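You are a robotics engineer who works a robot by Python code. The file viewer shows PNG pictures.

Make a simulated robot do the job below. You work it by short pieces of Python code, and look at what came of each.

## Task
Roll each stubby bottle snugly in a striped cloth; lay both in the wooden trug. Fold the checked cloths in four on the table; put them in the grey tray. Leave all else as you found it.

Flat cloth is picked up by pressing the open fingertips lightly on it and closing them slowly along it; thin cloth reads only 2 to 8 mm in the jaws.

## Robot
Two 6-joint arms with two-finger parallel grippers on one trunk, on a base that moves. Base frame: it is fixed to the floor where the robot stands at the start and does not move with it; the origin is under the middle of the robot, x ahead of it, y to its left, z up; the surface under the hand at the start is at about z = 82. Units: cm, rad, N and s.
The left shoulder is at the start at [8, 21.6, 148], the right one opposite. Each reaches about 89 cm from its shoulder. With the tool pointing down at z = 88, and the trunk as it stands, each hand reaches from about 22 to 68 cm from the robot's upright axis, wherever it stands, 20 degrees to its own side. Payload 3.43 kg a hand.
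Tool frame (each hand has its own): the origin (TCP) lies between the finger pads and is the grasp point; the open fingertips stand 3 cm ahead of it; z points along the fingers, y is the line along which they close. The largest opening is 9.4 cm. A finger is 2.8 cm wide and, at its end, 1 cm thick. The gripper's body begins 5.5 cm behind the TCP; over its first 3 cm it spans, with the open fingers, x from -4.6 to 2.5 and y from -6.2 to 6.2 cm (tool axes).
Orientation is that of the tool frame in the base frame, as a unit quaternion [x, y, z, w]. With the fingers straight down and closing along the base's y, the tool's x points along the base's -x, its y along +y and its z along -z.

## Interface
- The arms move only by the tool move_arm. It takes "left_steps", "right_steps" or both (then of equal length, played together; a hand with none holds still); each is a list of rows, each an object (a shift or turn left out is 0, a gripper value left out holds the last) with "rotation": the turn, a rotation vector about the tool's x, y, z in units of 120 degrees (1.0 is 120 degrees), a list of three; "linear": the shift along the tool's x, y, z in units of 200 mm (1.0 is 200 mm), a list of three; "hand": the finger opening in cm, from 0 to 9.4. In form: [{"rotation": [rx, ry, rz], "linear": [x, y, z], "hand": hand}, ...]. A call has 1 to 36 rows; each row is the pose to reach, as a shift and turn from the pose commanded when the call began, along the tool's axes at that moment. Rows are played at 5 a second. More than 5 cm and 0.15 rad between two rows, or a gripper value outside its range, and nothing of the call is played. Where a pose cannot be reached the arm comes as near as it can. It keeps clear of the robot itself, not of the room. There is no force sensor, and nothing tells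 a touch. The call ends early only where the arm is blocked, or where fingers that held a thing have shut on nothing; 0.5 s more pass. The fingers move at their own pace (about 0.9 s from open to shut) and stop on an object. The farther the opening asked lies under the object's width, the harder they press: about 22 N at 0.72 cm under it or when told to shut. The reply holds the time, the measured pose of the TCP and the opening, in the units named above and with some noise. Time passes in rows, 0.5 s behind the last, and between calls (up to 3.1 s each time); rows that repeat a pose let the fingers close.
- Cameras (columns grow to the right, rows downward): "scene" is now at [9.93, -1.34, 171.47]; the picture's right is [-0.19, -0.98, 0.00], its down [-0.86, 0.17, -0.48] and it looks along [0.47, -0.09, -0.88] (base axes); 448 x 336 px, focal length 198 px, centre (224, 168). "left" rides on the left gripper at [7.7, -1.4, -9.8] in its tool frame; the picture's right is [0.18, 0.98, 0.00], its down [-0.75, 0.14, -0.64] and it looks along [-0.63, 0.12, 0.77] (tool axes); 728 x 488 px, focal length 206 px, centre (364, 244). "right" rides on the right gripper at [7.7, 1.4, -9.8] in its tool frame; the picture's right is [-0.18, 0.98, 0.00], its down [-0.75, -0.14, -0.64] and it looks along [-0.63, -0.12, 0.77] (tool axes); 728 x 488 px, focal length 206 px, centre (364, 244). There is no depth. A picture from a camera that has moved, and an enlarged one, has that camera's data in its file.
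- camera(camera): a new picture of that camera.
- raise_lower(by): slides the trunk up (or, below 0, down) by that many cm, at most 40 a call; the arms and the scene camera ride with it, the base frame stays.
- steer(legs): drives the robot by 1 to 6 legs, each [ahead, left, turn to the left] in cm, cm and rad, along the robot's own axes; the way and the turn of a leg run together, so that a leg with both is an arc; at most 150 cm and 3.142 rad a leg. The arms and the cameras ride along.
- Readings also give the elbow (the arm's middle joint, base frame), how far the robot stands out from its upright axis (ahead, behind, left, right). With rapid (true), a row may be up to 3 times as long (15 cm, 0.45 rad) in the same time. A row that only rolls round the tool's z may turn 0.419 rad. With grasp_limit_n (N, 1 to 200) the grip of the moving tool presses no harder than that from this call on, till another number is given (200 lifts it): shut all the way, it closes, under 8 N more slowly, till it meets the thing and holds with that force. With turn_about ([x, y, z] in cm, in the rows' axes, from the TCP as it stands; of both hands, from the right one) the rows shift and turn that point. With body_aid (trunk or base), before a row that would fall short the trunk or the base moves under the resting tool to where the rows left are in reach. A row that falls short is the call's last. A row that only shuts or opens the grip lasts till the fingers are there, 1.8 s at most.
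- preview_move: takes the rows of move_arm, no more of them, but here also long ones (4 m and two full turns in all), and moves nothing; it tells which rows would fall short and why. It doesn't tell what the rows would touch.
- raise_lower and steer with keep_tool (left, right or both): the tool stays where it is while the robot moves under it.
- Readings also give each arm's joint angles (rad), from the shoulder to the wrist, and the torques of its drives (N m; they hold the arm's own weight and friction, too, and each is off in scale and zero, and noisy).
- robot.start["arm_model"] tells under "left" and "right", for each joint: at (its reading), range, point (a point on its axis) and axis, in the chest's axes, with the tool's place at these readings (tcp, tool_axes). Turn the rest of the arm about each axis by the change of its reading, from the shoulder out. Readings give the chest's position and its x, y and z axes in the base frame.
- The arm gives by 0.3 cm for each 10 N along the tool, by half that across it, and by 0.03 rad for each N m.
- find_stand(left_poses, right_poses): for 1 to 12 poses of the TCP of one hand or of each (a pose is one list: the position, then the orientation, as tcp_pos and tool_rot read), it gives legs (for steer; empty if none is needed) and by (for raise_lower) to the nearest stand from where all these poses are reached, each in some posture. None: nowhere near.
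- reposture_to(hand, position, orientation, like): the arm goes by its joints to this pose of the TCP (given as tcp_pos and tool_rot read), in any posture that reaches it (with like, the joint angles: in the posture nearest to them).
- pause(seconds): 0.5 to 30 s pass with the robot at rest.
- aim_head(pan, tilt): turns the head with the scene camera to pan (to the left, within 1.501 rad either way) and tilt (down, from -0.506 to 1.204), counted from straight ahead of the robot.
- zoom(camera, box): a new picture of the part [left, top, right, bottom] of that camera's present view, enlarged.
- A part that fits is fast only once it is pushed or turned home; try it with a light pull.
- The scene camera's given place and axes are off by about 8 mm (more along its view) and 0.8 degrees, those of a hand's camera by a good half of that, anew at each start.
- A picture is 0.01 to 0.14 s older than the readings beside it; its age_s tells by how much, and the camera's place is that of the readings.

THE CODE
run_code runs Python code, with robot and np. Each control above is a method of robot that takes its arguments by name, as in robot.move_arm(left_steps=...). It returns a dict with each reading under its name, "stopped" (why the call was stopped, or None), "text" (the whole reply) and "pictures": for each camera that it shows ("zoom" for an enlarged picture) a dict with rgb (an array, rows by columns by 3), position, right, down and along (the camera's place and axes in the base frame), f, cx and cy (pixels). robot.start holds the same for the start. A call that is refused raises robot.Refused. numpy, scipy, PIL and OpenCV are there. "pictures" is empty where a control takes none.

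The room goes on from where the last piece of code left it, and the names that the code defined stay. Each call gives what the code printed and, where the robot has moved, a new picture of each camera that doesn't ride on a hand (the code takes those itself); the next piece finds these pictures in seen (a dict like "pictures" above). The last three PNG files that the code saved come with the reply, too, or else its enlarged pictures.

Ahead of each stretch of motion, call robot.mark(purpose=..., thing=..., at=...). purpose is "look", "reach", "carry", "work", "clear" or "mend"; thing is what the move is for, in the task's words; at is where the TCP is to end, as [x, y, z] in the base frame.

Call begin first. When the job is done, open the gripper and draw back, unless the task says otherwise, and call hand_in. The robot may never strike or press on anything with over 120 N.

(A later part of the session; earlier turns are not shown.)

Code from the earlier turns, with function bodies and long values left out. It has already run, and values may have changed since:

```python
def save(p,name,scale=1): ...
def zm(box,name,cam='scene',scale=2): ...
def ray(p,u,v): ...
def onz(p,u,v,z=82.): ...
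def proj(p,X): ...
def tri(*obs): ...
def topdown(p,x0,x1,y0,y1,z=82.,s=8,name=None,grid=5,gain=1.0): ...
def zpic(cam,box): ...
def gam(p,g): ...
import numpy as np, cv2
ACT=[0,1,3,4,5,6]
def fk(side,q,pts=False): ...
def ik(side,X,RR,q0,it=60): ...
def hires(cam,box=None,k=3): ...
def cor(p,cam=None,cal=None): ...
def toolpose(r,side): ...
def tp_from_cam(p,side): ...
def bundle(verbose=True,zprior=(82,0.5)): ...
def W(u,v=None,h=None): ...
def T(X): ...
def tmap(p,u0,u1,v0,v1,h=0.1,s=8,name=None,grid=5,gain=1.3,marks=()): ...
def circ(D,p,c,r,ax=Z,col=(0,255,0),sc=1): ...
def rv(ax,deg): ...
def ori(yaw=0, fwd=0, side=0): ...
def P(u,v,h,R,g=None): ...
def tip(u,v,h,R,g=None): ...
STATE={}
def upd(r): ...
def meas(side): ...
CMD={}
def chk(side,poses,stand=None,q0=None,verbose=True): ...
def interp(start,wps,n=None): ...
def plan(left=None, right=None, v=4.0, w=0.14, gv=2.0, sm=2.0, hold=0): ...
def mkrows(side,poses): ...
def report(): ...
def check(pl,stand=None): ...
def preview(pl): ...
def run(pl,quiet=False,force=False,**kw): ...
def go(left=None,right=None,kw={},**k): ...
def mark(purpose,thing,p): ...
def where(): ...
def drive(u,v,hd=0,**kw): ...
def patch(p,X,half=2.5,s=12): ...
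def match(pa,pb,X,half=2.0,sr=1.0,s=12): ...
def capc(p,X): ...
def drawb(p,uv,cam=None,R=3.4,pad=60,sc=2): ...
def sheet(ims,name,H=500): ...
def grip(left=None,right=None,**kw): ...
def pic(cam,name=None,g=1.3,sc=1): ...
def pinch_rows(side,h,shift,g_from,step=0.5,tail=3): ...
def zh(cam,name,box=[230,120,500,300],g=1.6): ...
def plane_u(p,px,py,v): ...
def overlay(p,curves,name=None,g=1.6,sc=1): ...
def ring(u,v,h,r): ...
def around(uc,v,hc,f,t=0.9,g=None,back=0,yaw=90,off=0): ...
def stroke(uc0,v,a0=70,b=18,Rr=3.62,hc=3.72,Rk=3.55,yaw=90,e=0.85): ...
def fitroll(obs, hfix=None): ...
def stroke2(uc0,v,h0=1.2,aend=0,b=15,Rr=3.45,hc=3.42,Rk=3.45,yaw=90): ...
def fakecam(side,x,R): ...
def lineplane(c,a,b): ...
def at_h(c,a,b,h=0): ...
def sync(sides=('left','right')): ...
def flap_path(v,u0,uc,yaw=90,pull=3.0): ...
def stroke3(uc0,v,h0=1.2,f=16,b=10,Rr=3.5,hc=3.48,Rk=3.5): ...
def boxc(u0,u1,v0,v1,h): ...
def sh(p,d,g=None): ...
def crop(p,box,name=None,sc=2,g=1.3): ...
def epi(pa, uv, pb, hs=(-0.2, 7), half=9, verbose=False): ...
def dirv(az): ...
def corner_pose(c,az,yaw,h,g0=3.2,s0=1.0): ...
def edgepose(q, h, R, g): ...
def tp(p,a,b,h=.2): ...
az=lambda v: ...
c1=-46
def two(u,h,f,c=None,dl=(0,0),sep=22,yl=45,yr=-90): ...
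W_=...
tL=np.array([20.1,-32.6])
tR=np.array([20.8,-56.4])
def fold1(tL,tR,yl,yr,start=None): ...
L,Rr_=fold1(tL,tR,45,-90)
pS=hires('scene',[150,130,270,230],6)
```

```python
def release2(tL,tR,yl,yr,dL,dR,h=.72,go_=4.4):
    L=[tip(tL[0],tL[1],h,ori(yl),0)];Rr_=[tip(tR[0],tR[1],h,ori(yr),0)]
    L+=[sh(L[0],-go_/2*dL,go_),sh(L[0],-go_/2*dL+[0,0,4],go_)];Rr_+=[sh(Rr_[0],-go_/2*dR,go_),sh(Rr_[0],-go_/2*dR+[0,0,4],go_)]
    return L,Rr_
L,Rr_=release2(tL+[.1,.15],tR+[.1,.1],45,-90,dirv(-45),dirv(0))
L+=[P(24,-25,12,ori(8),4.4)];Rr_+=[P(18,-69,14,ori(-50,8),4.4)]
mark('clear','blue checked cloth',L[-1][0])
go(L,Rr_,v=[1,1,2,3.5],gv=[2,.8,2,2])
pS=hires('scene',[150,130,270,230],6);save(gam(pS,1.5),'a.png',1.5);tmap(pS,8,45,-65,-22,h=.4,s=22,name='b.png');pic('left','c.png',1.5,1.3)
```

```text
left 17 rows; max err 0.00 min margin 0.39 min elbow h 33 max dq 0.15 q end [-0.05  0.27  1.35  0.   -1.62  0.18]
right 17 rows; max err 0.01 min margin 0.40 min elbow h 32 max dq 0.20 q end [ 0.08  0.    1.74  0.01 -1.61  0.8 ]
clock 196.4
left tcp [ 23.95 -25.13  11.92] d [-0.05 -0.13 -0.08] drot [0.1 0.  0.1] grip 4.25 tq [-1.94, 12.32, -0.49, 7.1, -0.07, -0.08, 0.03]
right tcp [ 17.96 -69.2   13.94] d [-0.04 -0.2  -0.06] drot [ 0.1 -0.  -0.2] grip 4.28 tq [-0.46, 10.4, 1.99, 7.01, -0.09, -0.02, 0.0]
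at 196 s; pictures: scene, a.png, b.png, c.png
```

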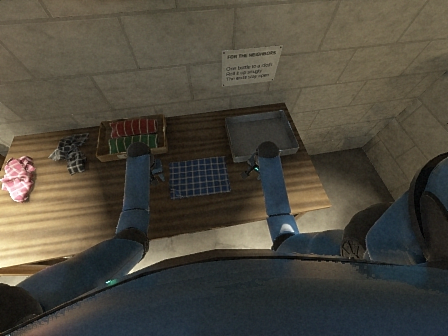

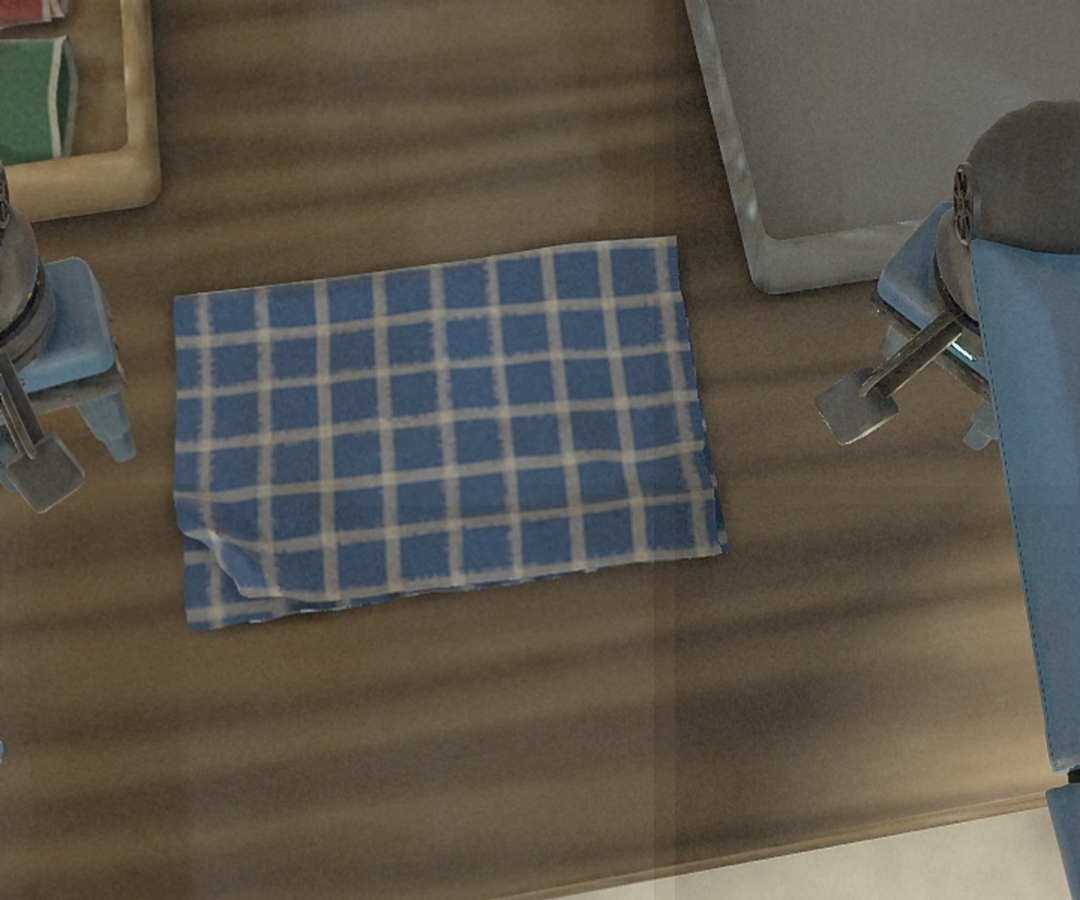

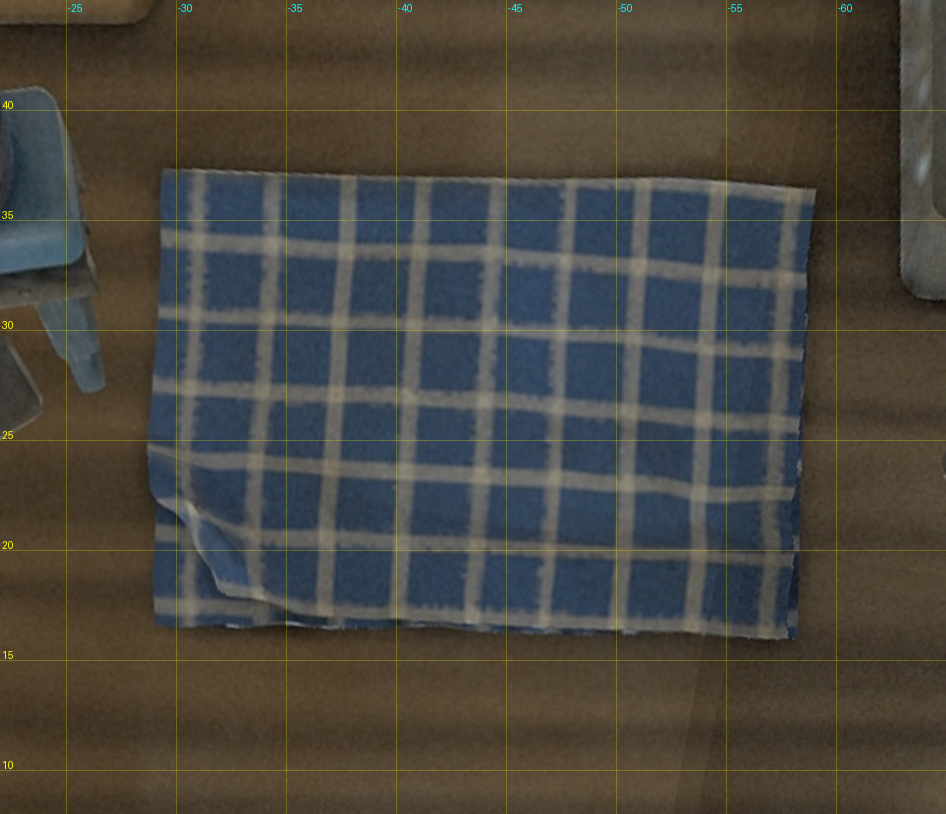

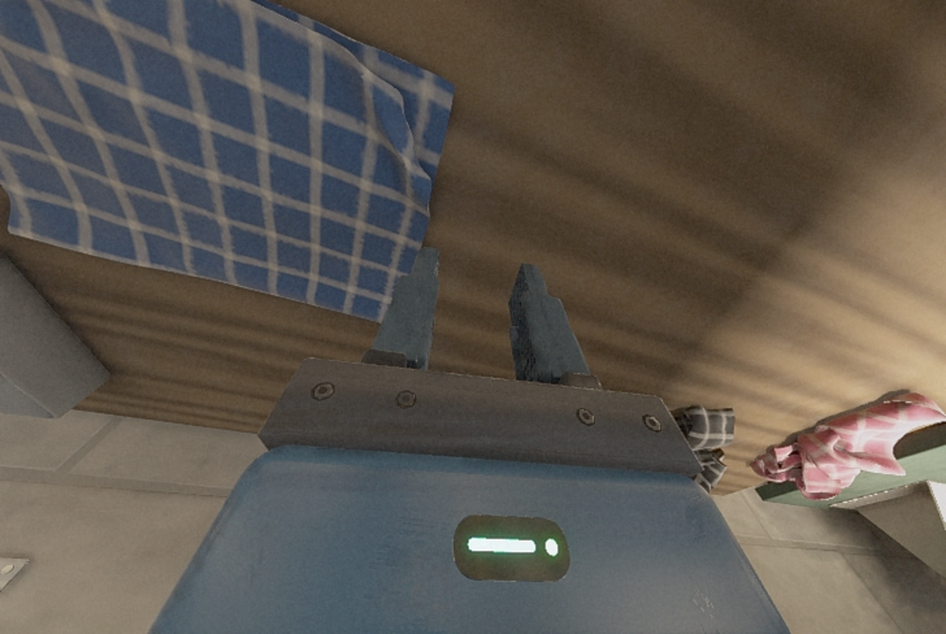

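```python
pL=hires('left',[240,10,380,190],6);save(gam(pL,1.7),'a.png')
crop(pS,(105,310,215,435),'b.png',7,1.7)
```

```text
at 196 s; pictures: a.png, b.png
```

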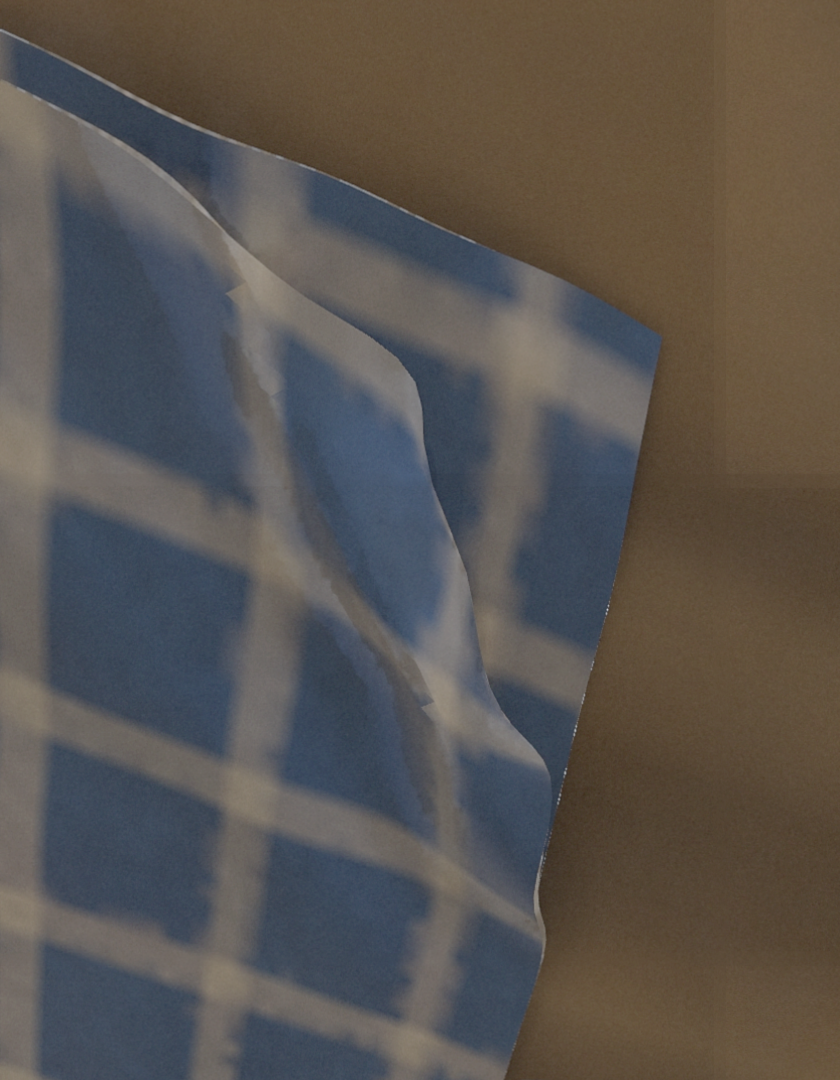

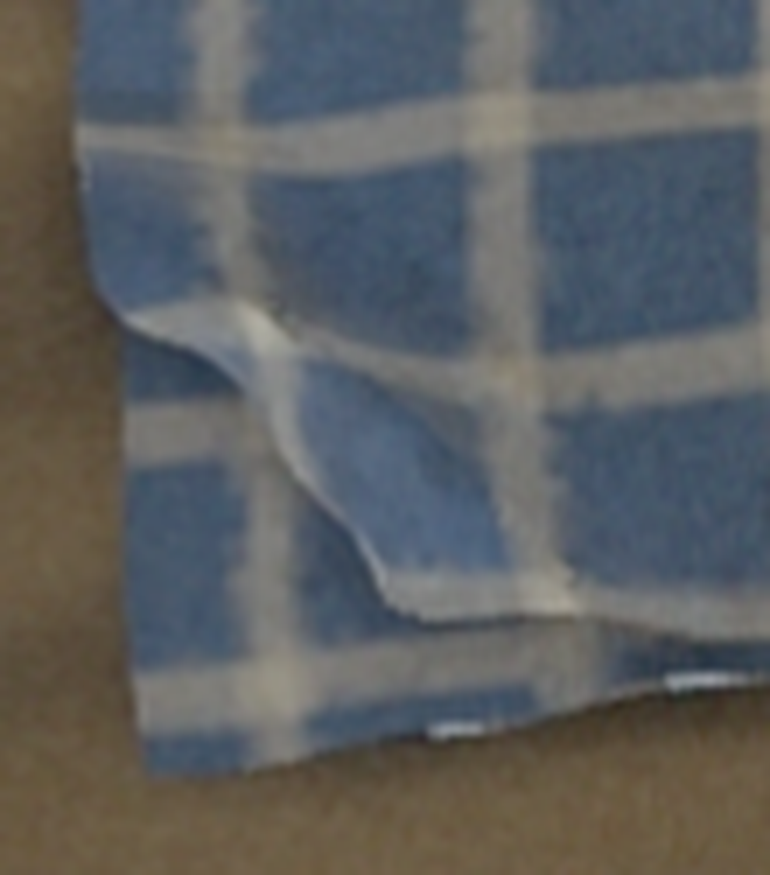

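```python
st_=(-28.75,-44.75,136)
g0=4.2;uM=26.7;vE=-29.25
pP=tip(uM,vE-.8-g0/2,.33,ori(0),g0)
chk('right',[P(22,-50,14,ori(-20)),pP,tip(uM,-38,8,ori(0,0,10)),tip(uM,-44,10.5,ori(0,0,30)),tip(uM,-53,3,ori(0,0,55))],st_)
chk('left',[P(24,-10,14,ori(-20,15))],st_)
```

```text
[ 22. -50.  14.] [-0.36  0.37  1.73 -0.   -2.01  0.71] err 2.57 mg 0.00 elbow [ -5. -60.  22.]
  [ 26.7  -32.15   3.33] [-0.62  0.74  0.75 -0.   -1.49  0.62] err 0.01 mg 0.51 elbow [  1. -50.  30.]
  [ 26.7  -38.52  10.95] [-0.47  0.54  1.33  0.16 -1.79  0.51] err 0.01 mg 0.22 elbow [ -1. -56.  25.]
  [ 26.7 -45.5  13.1] [-0.22  0.41  1.54  0.52 -1.79  0.38] err 0.00 mg 0.21 elbow [ -3. -62.  23.]
  [ 26.7  -55.46   4.72] [ 0.12  0.36  1.16  0.95 -1.64 -0.11] err 0.00 mg 0.36 elbow [ -5. -68.  22.]
  [ 24. -10.  14.] [ 0.32  0.25  1.87  0.09 -1.88 -0.64] err 0.00 mg 0.13 elbow [ -9. -19.  20.]
at 196 s; pictures: none, as the robot has not moved
```

```python
mark('reach','left end of the blue checked cloth',pP[0])
r=drive(-21,-38,0)
L=[P(29,-14,13,ori(0,6),4.4),P(27,-11,14,ori(-10,8),4.4),None,None]
Rr_=[P(26.5,-46,12,ori(-15),g0),sh(pP,[0,-1.5,5]),sh(pP,[0,0,1.5]),pP]
go(L,Rr_,v=[4,4,2.2,.7])
pR=hires('right',[200,90,540,300],3);save(gam(pR,1.6),'a.png')
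run({'right':pinch_rows('right',3.35,[0,-2.0,0],g0,.6,tail=2)},grasp_limit_n=12)
pR=hires('right',[200,90,540,300],3);save(gam(pR,1.6),'b.png')
pL=hires('left',[0,0,360,300],2);save(gam(pL,1.6),'c.png')
```

```text
stopped None now [-21.17 -38.17 150.34  -0.03] [57.0, 37.0, 36.0, 36.0]
left 14 rows; max err 0.00 min margin 0.39 min elbow h 33 max dq 0.08 q end [ 0.15  0.06  1.68  0.02 -1.6  -0.32]
right 14 rows; max err 0.00 min margin 0.36 min elbow h 32 max dq 0.13 q end [-0.6   0.47  0.75 -0.   -1.22  0.6 ]
clock 201.6
left tcp [ 27.05 -10.86  13.79] d [ 0.05  0.14 -0.21] drot [-0.2  0.1  0.1] grip 4.25 tq [-1.88, 9.17, -0.61, 7.61, 0.03, 0.04, 0.04]
right tcp [ 26.83 -31.86   3.5 ] d [0.13 0.29 0.17] drot [ 0.2 -0.2  0.2] grip 4.22 tq [-0.17, 14.81, 1.9, 3.92, -0.02, -0.08, -0.07]
right 9 rows; max err 0.00 min margin 0.73 min elbow h 37 max dq 0.01 q end [-0.57  0.41  0.85 -0.   -1.26  0.57]
clock 204.2
left tcp [ 27.07 -10.82  13.78] d [ 0.07  0.18 -0.22] drot [-0.2  0.1  0.1] grip 4.25 tq [-2.22, 8.73, -0.65, 7.21, 0.06, 0.08, -0.01]
right tcp [ 26.86 -33.81   3.51] d [0.16 0.34 0.16] drot [ 0.4 -0.3 -0.2] grip 0.24 tq [0.46, 12.78, 1.89, 3.66, -0.33, -0.36, -0.01]
at 204 s; pictures: scene, a.png, b.png, c.png
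```

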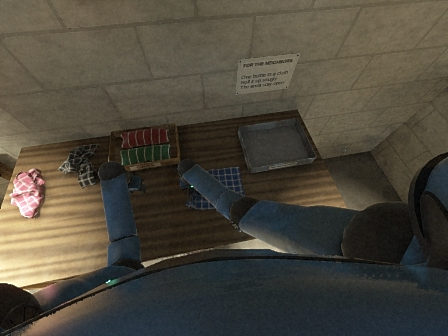

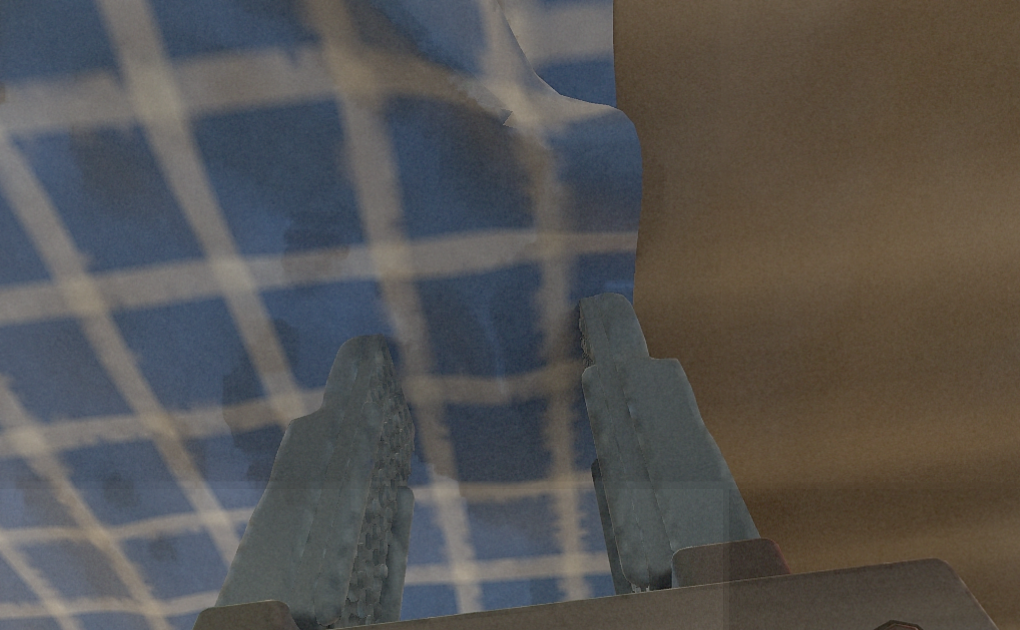

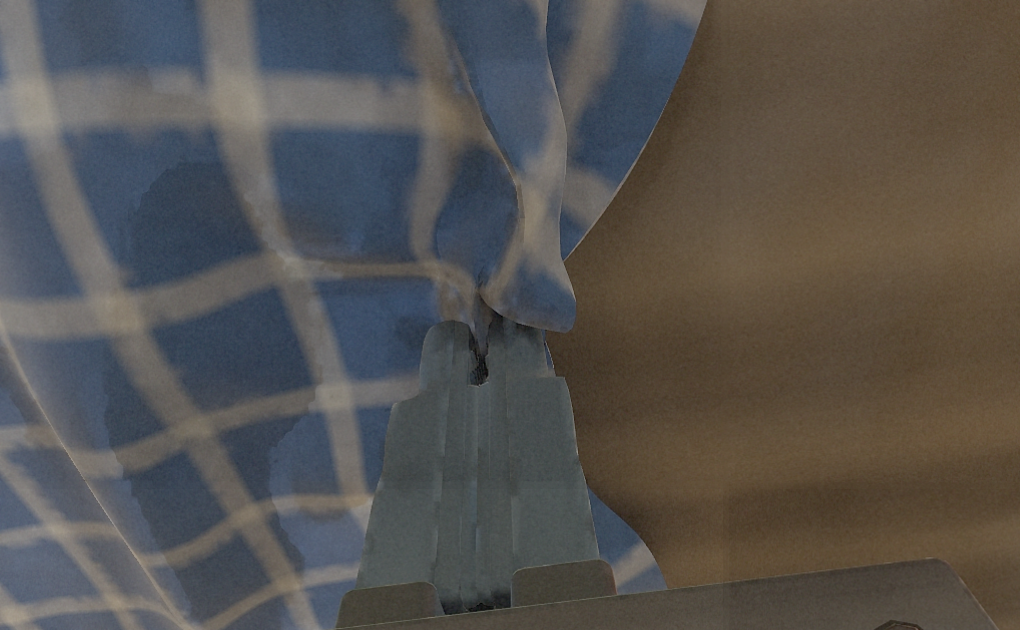

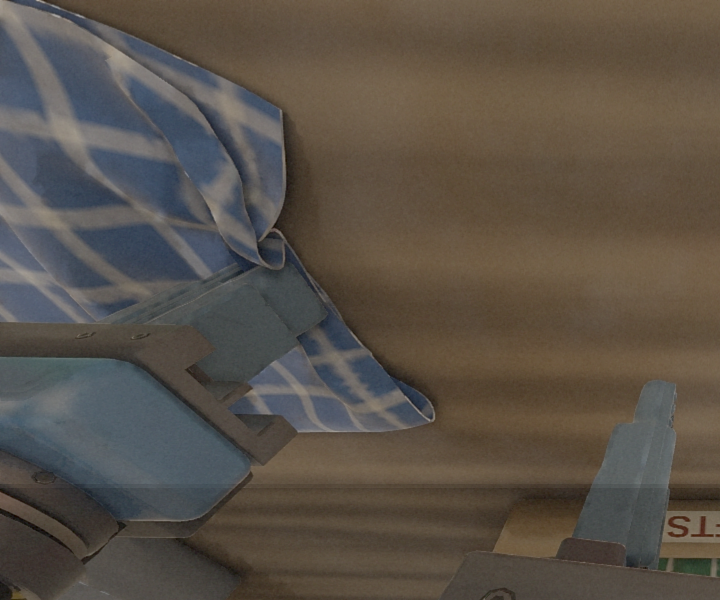

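```python
x0=CMD['right'][0]
mark('work','blue checked cloth, second fold',(uM,-53,5))
go(right=[tip(uM,-34.9,4.2,ori(0,0,4),0)],v=1.6)
pL=hires('left',[0,0,360,300],3);save(gam(pL,1.7),'a.png');pR=hires('right',[160,0,560,300],2);save(gam(pR,1.6),'b.png')
```

```text
right 5 rows; max err 0.01 min margin 0.60 min elbow h 35 max dq 0.09 q end [-0.52  0.32  1.12  0.06 -1.41  0.51]
clock 205.6
left tcp [ 27.12 -10.83  13.77] d [ 0.12  0.17 -0.23] drot [-0.1  0.2  0.1] grip 4.25 tq [-2.18, 8.29, -0.5, 7.42, -0.02, 0.0, 0.0]
right tcp [ 26.8  -34.98   7.12] d [ 0.1   0.13 -0.07] drot [-0.1 -0.1  0.2] grip 0.27 tq [0.06, 16.94, 1.95, 6.6, 0.11, -0.16, -0.08]
at 206 s; pictures: scene, a.png, b.png
```

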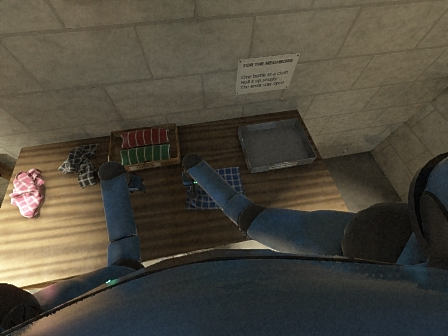

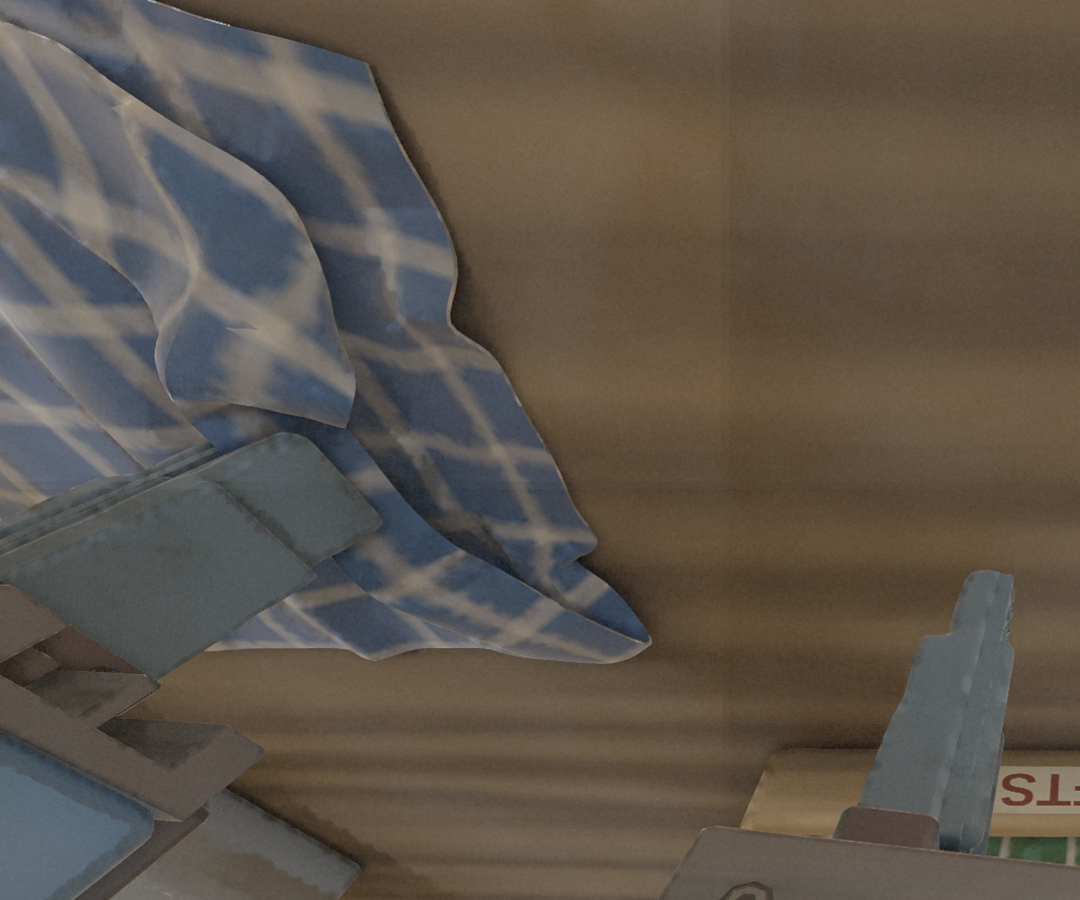

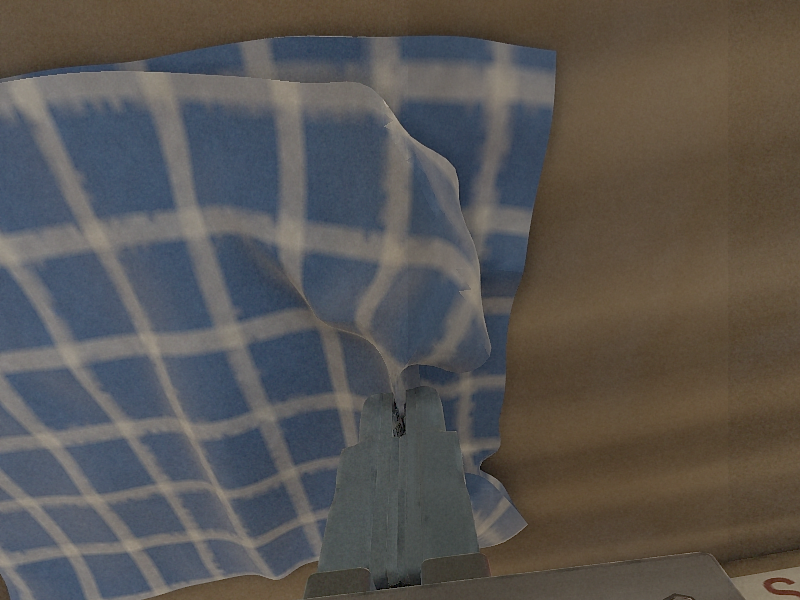

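```python
print([tp(pL,a,b,.3) for a,b in((370,65),(420,175),(457,270),(450,325),(495,362),(550,460),(595,545),(650,640))])
print([tp(pR,a,b,.3) for a,b in((557,50),(530,230),(510,330),(500,450),(480,468),(527,527))])
pS=hires('scene',[165,145,265,225],6);tmap(pS,8,45,-65,-22,h=.4,s=22,name='b.png')
```

```text
[array([ 18.49, -28.61,   0.3 ]), array([ 20.48, -29.  ,   0.3 ]), array([ 22.55, -29.59,   0.3 ]), array([ 23.94, -30.86,   0.3 ]), array([ 24.96, -30.2 ,   0.3 ]), array([ 28.11, -30.48,   0.3 ]), array([ 31.53, -30.89,   0.3 ]), array([ 36.42, -31.27,   0.3 ])]
[array([ 18.35, -28.72,   0.3 ]), array([ 22.51, -29.44,   0.3 ]), array([ 25.77, -30.2 ,   0.3 ]), array([ 31.44, -30.82,   0.3 ]), array([ 32.29, -31.85,   0.3 ]), array([ 37.13, -29.51,   0.3 ])]
at 206 s; pictures: b.png
```

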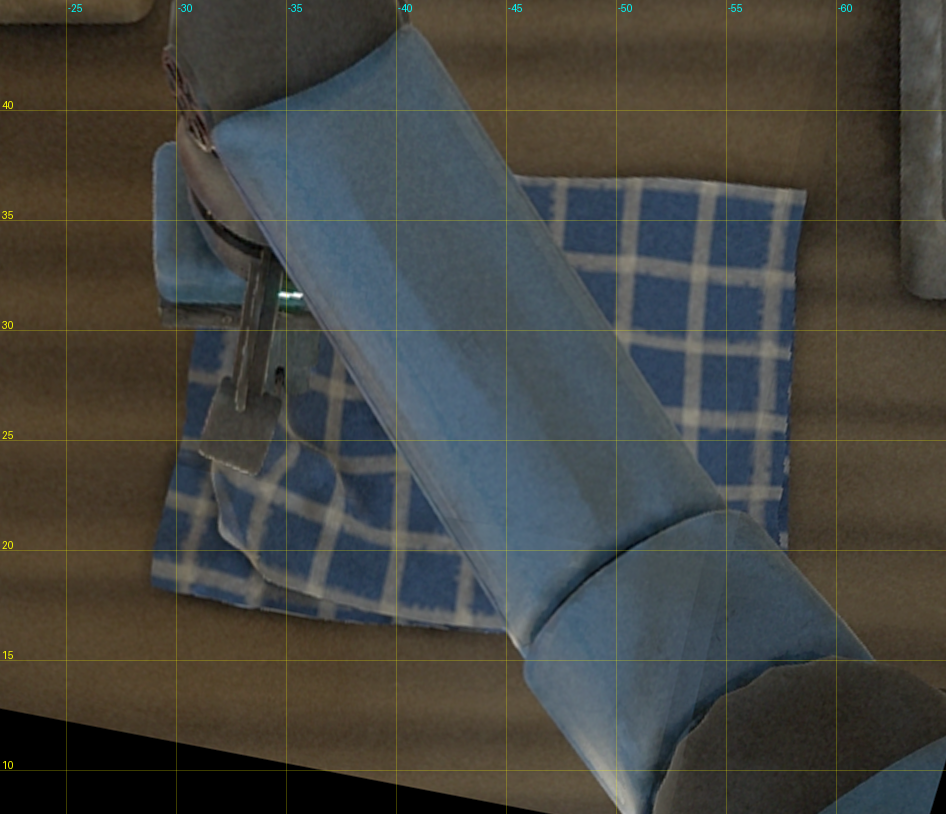

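```python
R0_=ori(0)
mark('mend','left end of the blue checked cloth',(uM,-34.2,3.3))
go(right=[tip(uM,-36.2,1.6,R0_,0),tip(uM,-36.3,.9,R0_,0),tip(uM,-34.2,1.0,R0_,4.4),tip(uM,-34.2,1.8,R0_,6.2)],v=[1.6,1,1,1],gv=[2,2,.9,1])
pL=hires('left',[0,0,360,300],3);save(gam(pL,1.7),'a.png');pR=hires('right',[160,0,560,300],2);save(gam(pR,1.6),'b.png')
```

```text
right 12 rows; max err 0.00 min margin 0.61 min elbow h 35 max dq 0.06 q end [-0.57  0.39  0.94 -0.   -1.33  0.57]
clock 208.8
left tcp [ 27.12 -10.83  13.76] d [ 0.12  0.17 -0.24] drot [-0.1  0.2  0.1] grip 4.25 tq [-2.42, 8.25, -0.75, 7.35, 0.07, 0.0, 0.03]
right tcp [ 26.79 -34.07   4.65] d [ 0.09  0.13 -0.15] drot [0.1 0.3 0.2] grip 6.26 tq [0.05, 17.65, 1.88, 6.37, -0.01, -0.17, -0.07]
at 209 s; pictures: scene, a.png, b.png
```

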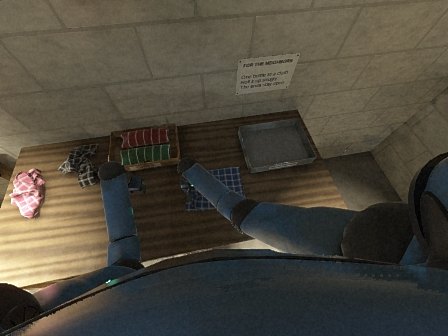

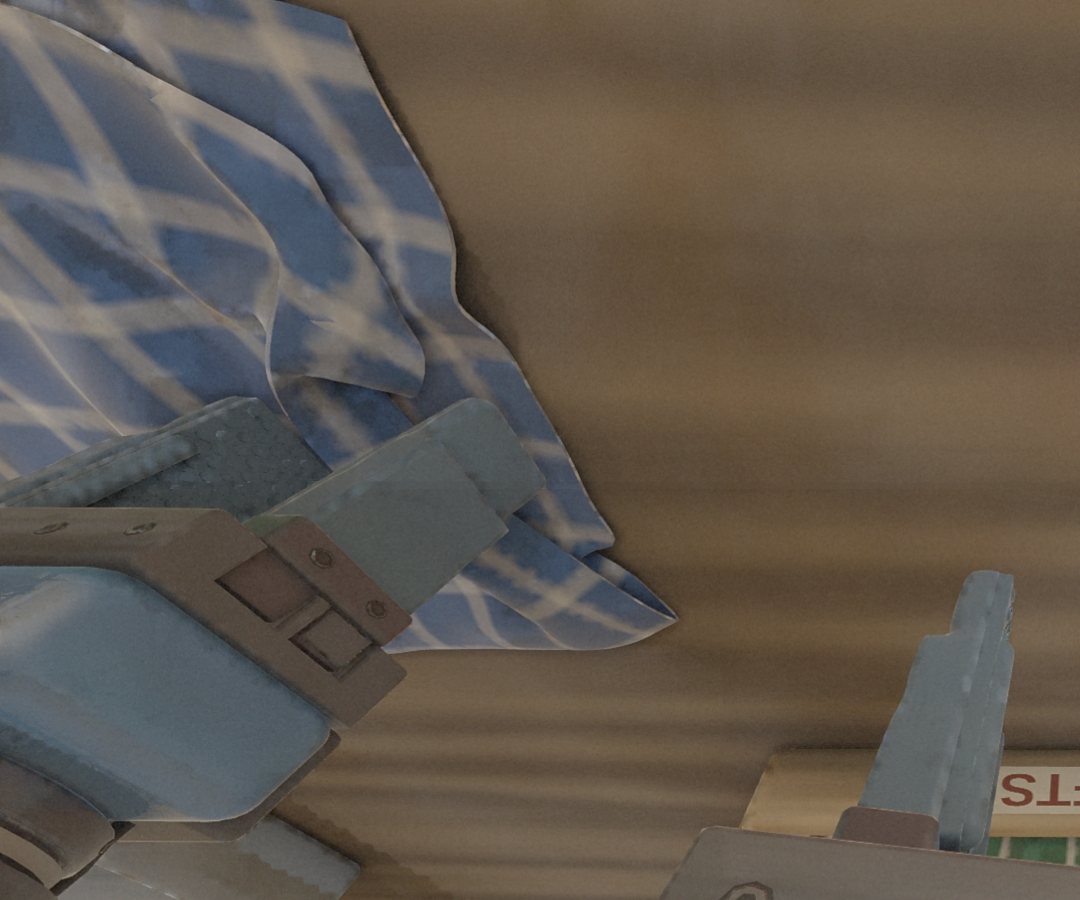

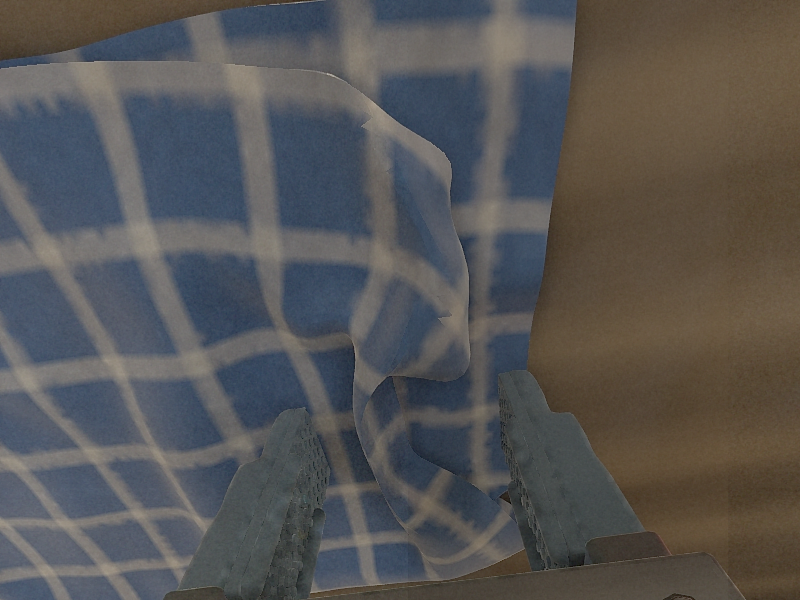

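```python
import inspect
report()
a=pic('left','l.png'); b=pic('right','r.png'); c=pic('scene','s.png')
```

```text
left tcp [ 27.12 -10.83  13.76] d [ 0.12  0.17 -0.24] drot [-0.1  0.2  0.1] grip 4.25 tq [-2.42, 8.25, -0.75, 7.35, 0.07, 0.0, 0.03]
right tcp [ 26.79 -34.07   4.65] d [ 0.09  0.13 -0.15] drot [0.1 0.3 0.2] grip 6.26 tq [0.05, 17.65, 1.88, 6.37, -0.01, -0.17, -0.07]
at 209 s; pictures: l.png, r.png, s.png
```

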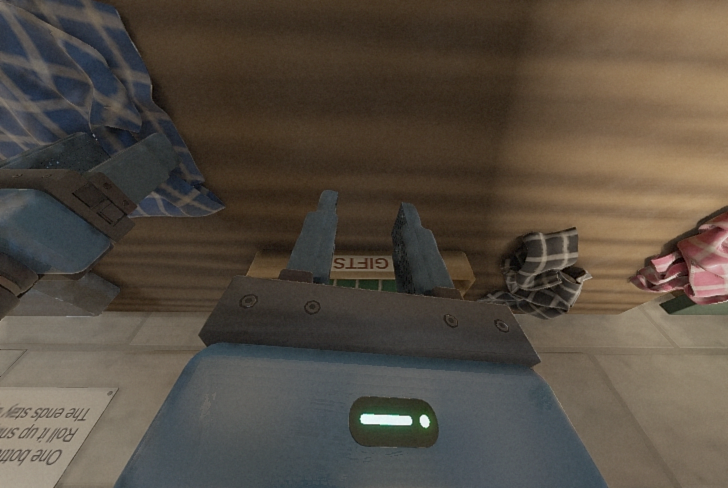

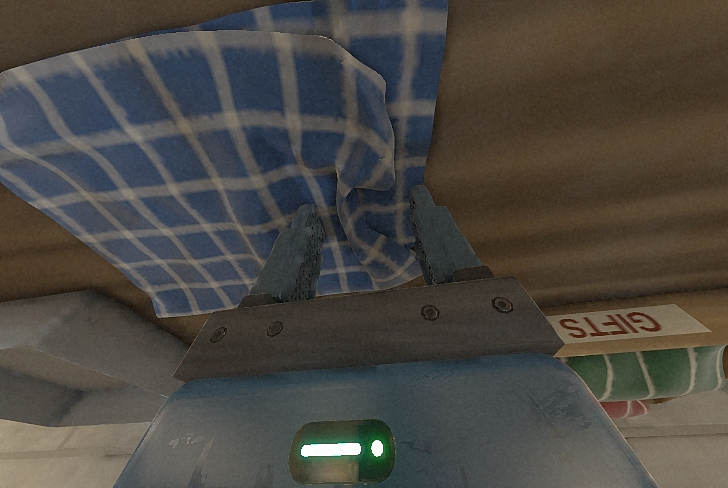

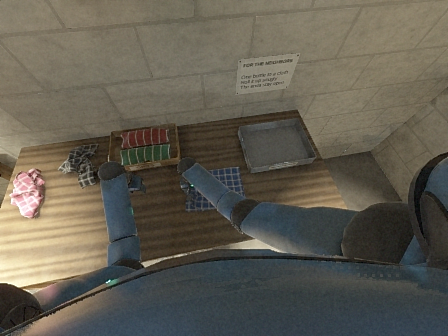

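```python
pr=hires('right',[0,0,500,330],3); pl_=hires('left',[0,0,300,250],3)
tmap(pr,12,42,-62,-24,0.4,24,'a.png',grid=2,gain=1.7,marks=[(26.7,-31.1),(26.7,-37.3)])
tmap(pl_,12,42,-50,-24,0.4,24,'b.png',grid=2,gain=1.7,marks=[(26.7,-31.1),(26.7,-37.3)])
save(gam(pl_,1.7),'c.png',1)
```

```text
at 209 s; pictures: a.png, b.png, c.png
```

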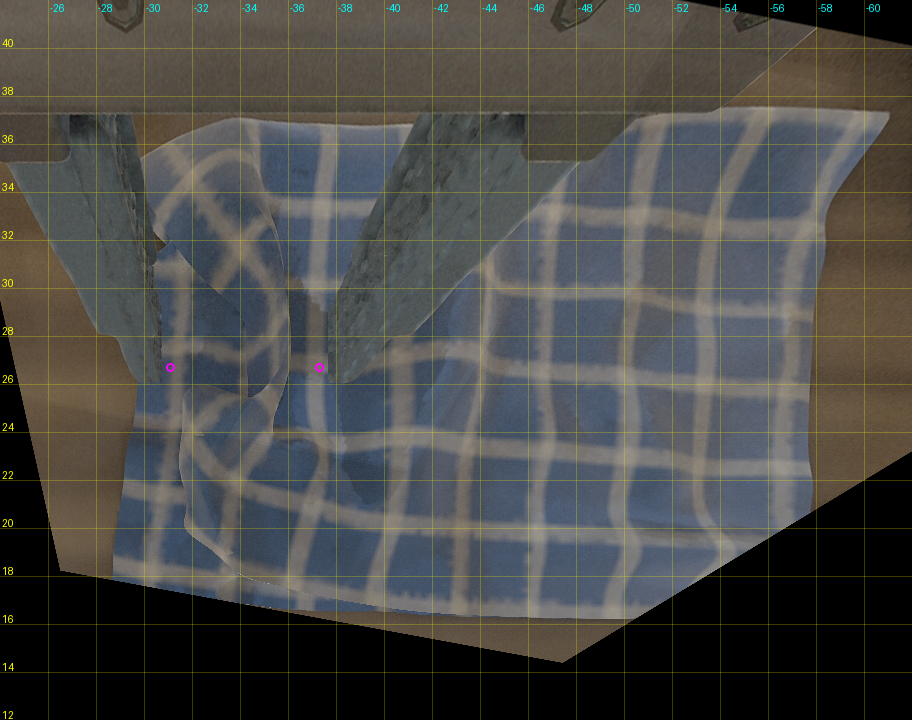

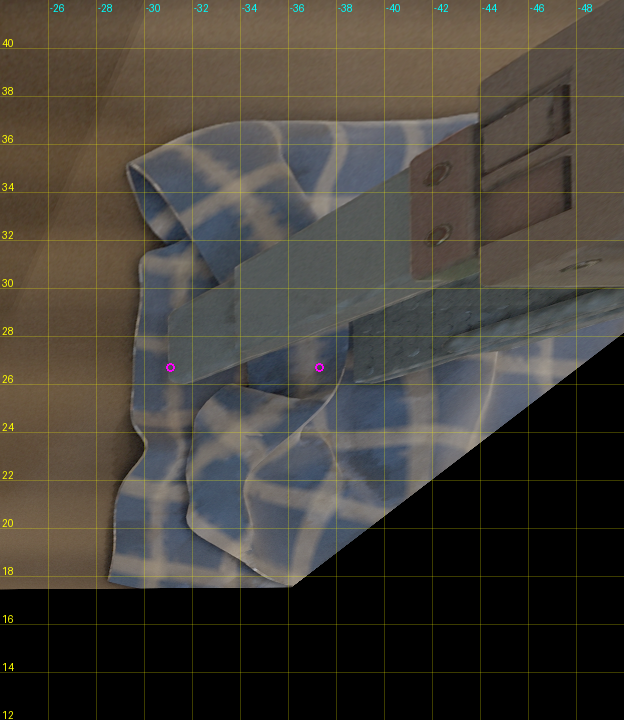

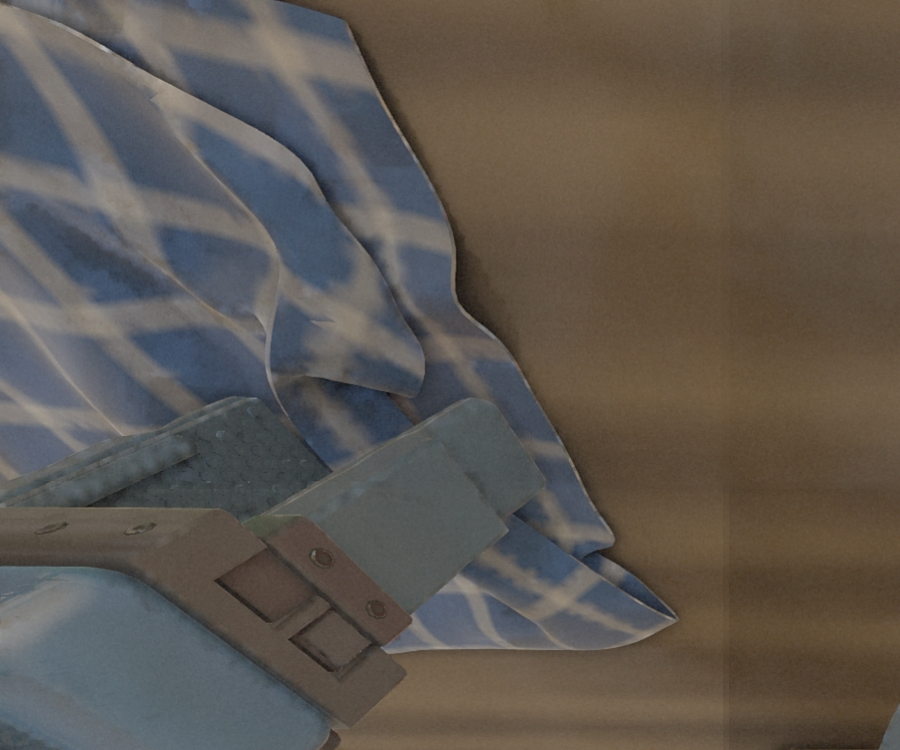

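```python
print(CMD['right'][0],CMD['right'][2])
mark('reach','blue checked cloth',[26.7,-37.1,3.3])
pl=plan(right=[P(26.7,-34.1,3.27,ori(0),6.2)],v=1.0,sm=1.0)
for r_ in pl['right']: print(r_[0])
old=CMD['right'];CMD['right']=pl['right'][-1]
pl['right']+=pinch_rows('right',3.27,[0,-3.0,0],6.2,.6,tail=2)
CMD['right']=old
run(pl,grasp_limit_n=12)
a=hires('left',[0,0,300,250],3);save(gam(a,1.7),'a.png',1)
b=hires('right',[150,0,520,330],3);save(gam(b,1.7),'b.png',1)
```

```text
[ 26.7 -34.2   4.8] 6.2
[ 26.7  -34.18   4.42]
[ 26.7  -34.12   3.65]
[ 26.7  -34.1    3.27]
right 16 rows; max err 0.01 min margin 0.69 min elbow h 36 max dq 0.05 q end [-0.51  0.35  0.95 -0.   -1.3   0.51]
clock 212.9
left tcp [ 27.05 -10.82  13.79] d [ 0.05  0.18 -0.21] drot [-0.2  0.1  0.1] grip 4.25 tq [-2.08, 8.33, -0.43, 7.63, 0.0, 0.01, -0.03]
right tcp [ 26.85 -36.79   3.46] d [0.15 0.31 0.19] drot [ 0.3 -0.1  0.2] grip 1.43 tq [0.75, 11.48, 1.84, 4.05, -0.55, -0.26, -0.09]
at 213 s; pictures: scene, a.png, b.png
```

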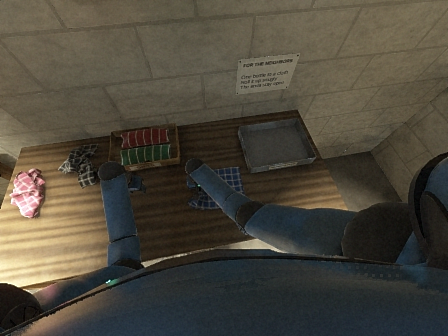

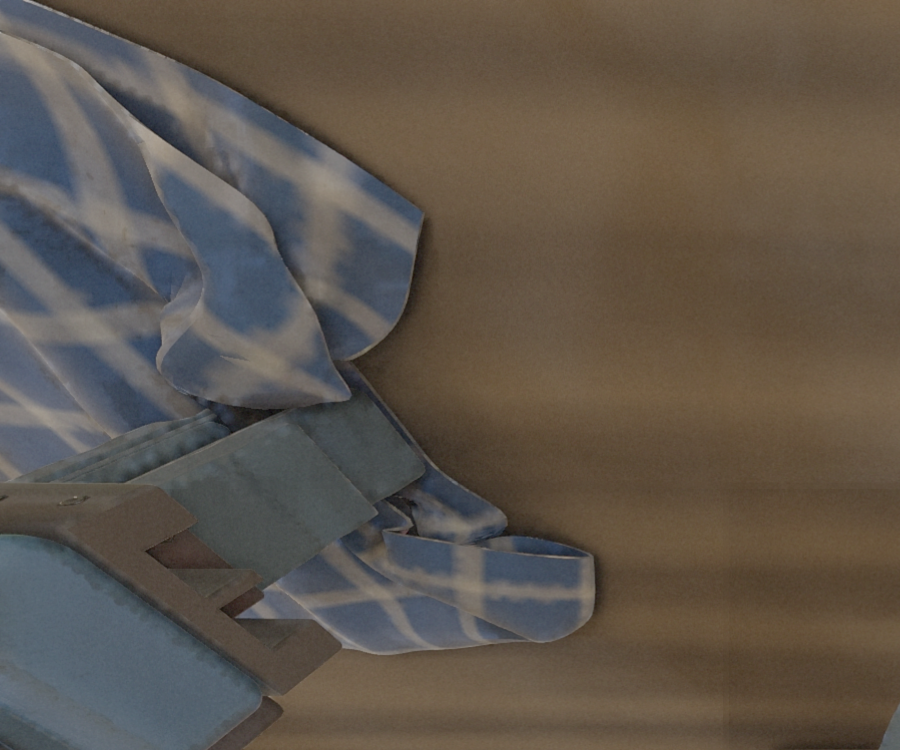

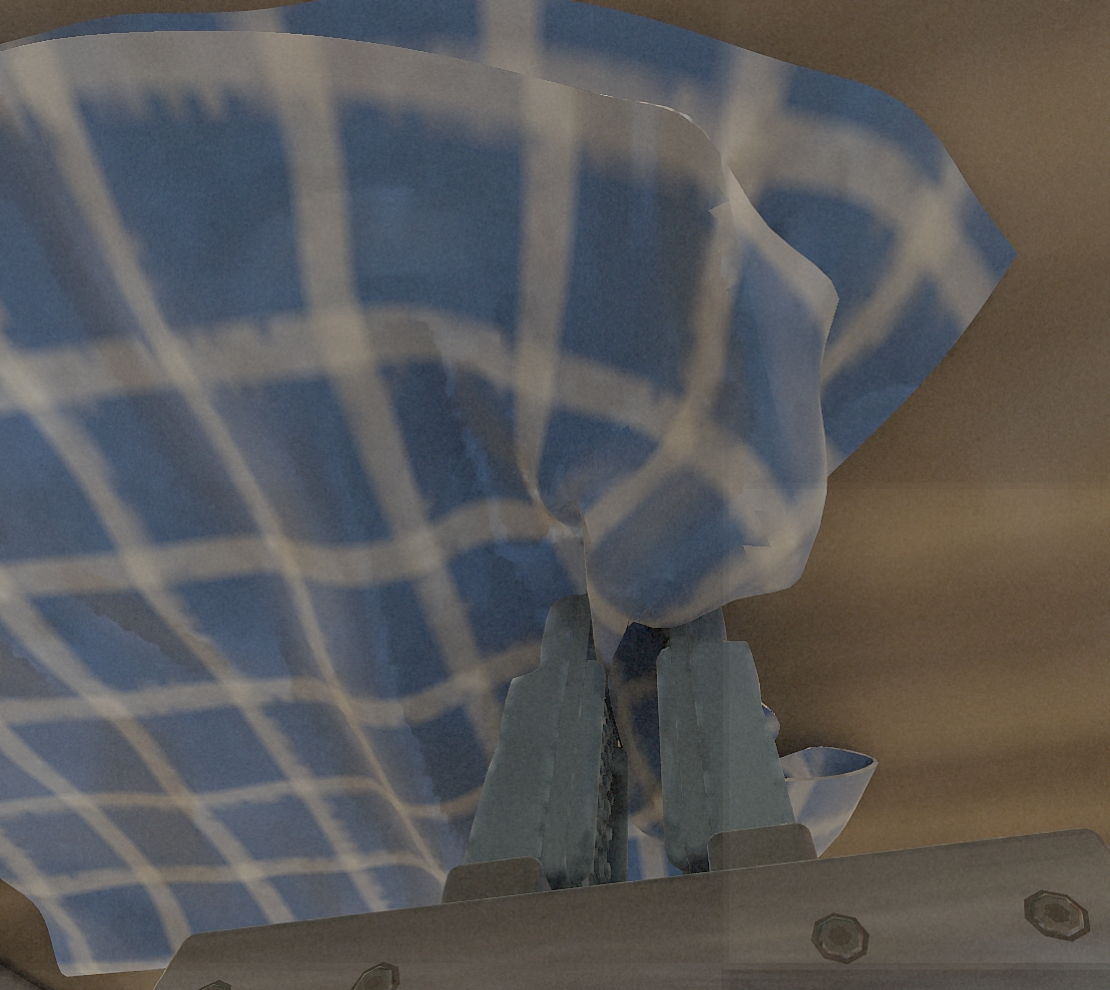

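```python
mark('work','blue checked cloth',[26.7,-39.5,8.6])
go(right=[P(26.7,-37.4,5.5,ori(0),0),tip(26.7,-39.5,5.6,ori(0,0,8),0)],v=1.5)
a=hires('left',[0,0,300,300],3);save(gam(a,1.7),'a.png',1)
b=pic('right','b.png',1.7,1.5)
```

```text
right 7 rows; max err 0.00 min margin 0.54 min elbow h 34 max dq 0.08 q end [-0.4   0.22  1.3   0.13 -1.47  0.39]
clock 214.7
left tcp [ 27.12 -10.82  13.76] d [ 0.12  0.18 -0.24] drot [-0.1  0.2  0.1] grip 4.25 tq [-2.27, 8.83, -0.23, 7.59, 0.08, -0.04, 0.06]
right tcp [ 26.76 -39.81   8.45] d [ 0.06  0.11 -0.12] drot [-0.1  0.1  0.2] grip 1.43 tq [0.27, 14.4, 1.87, 7.35, 0.31, -0.04, -0.1]
at 215 s; pictures: scene, a.png, b.png
```

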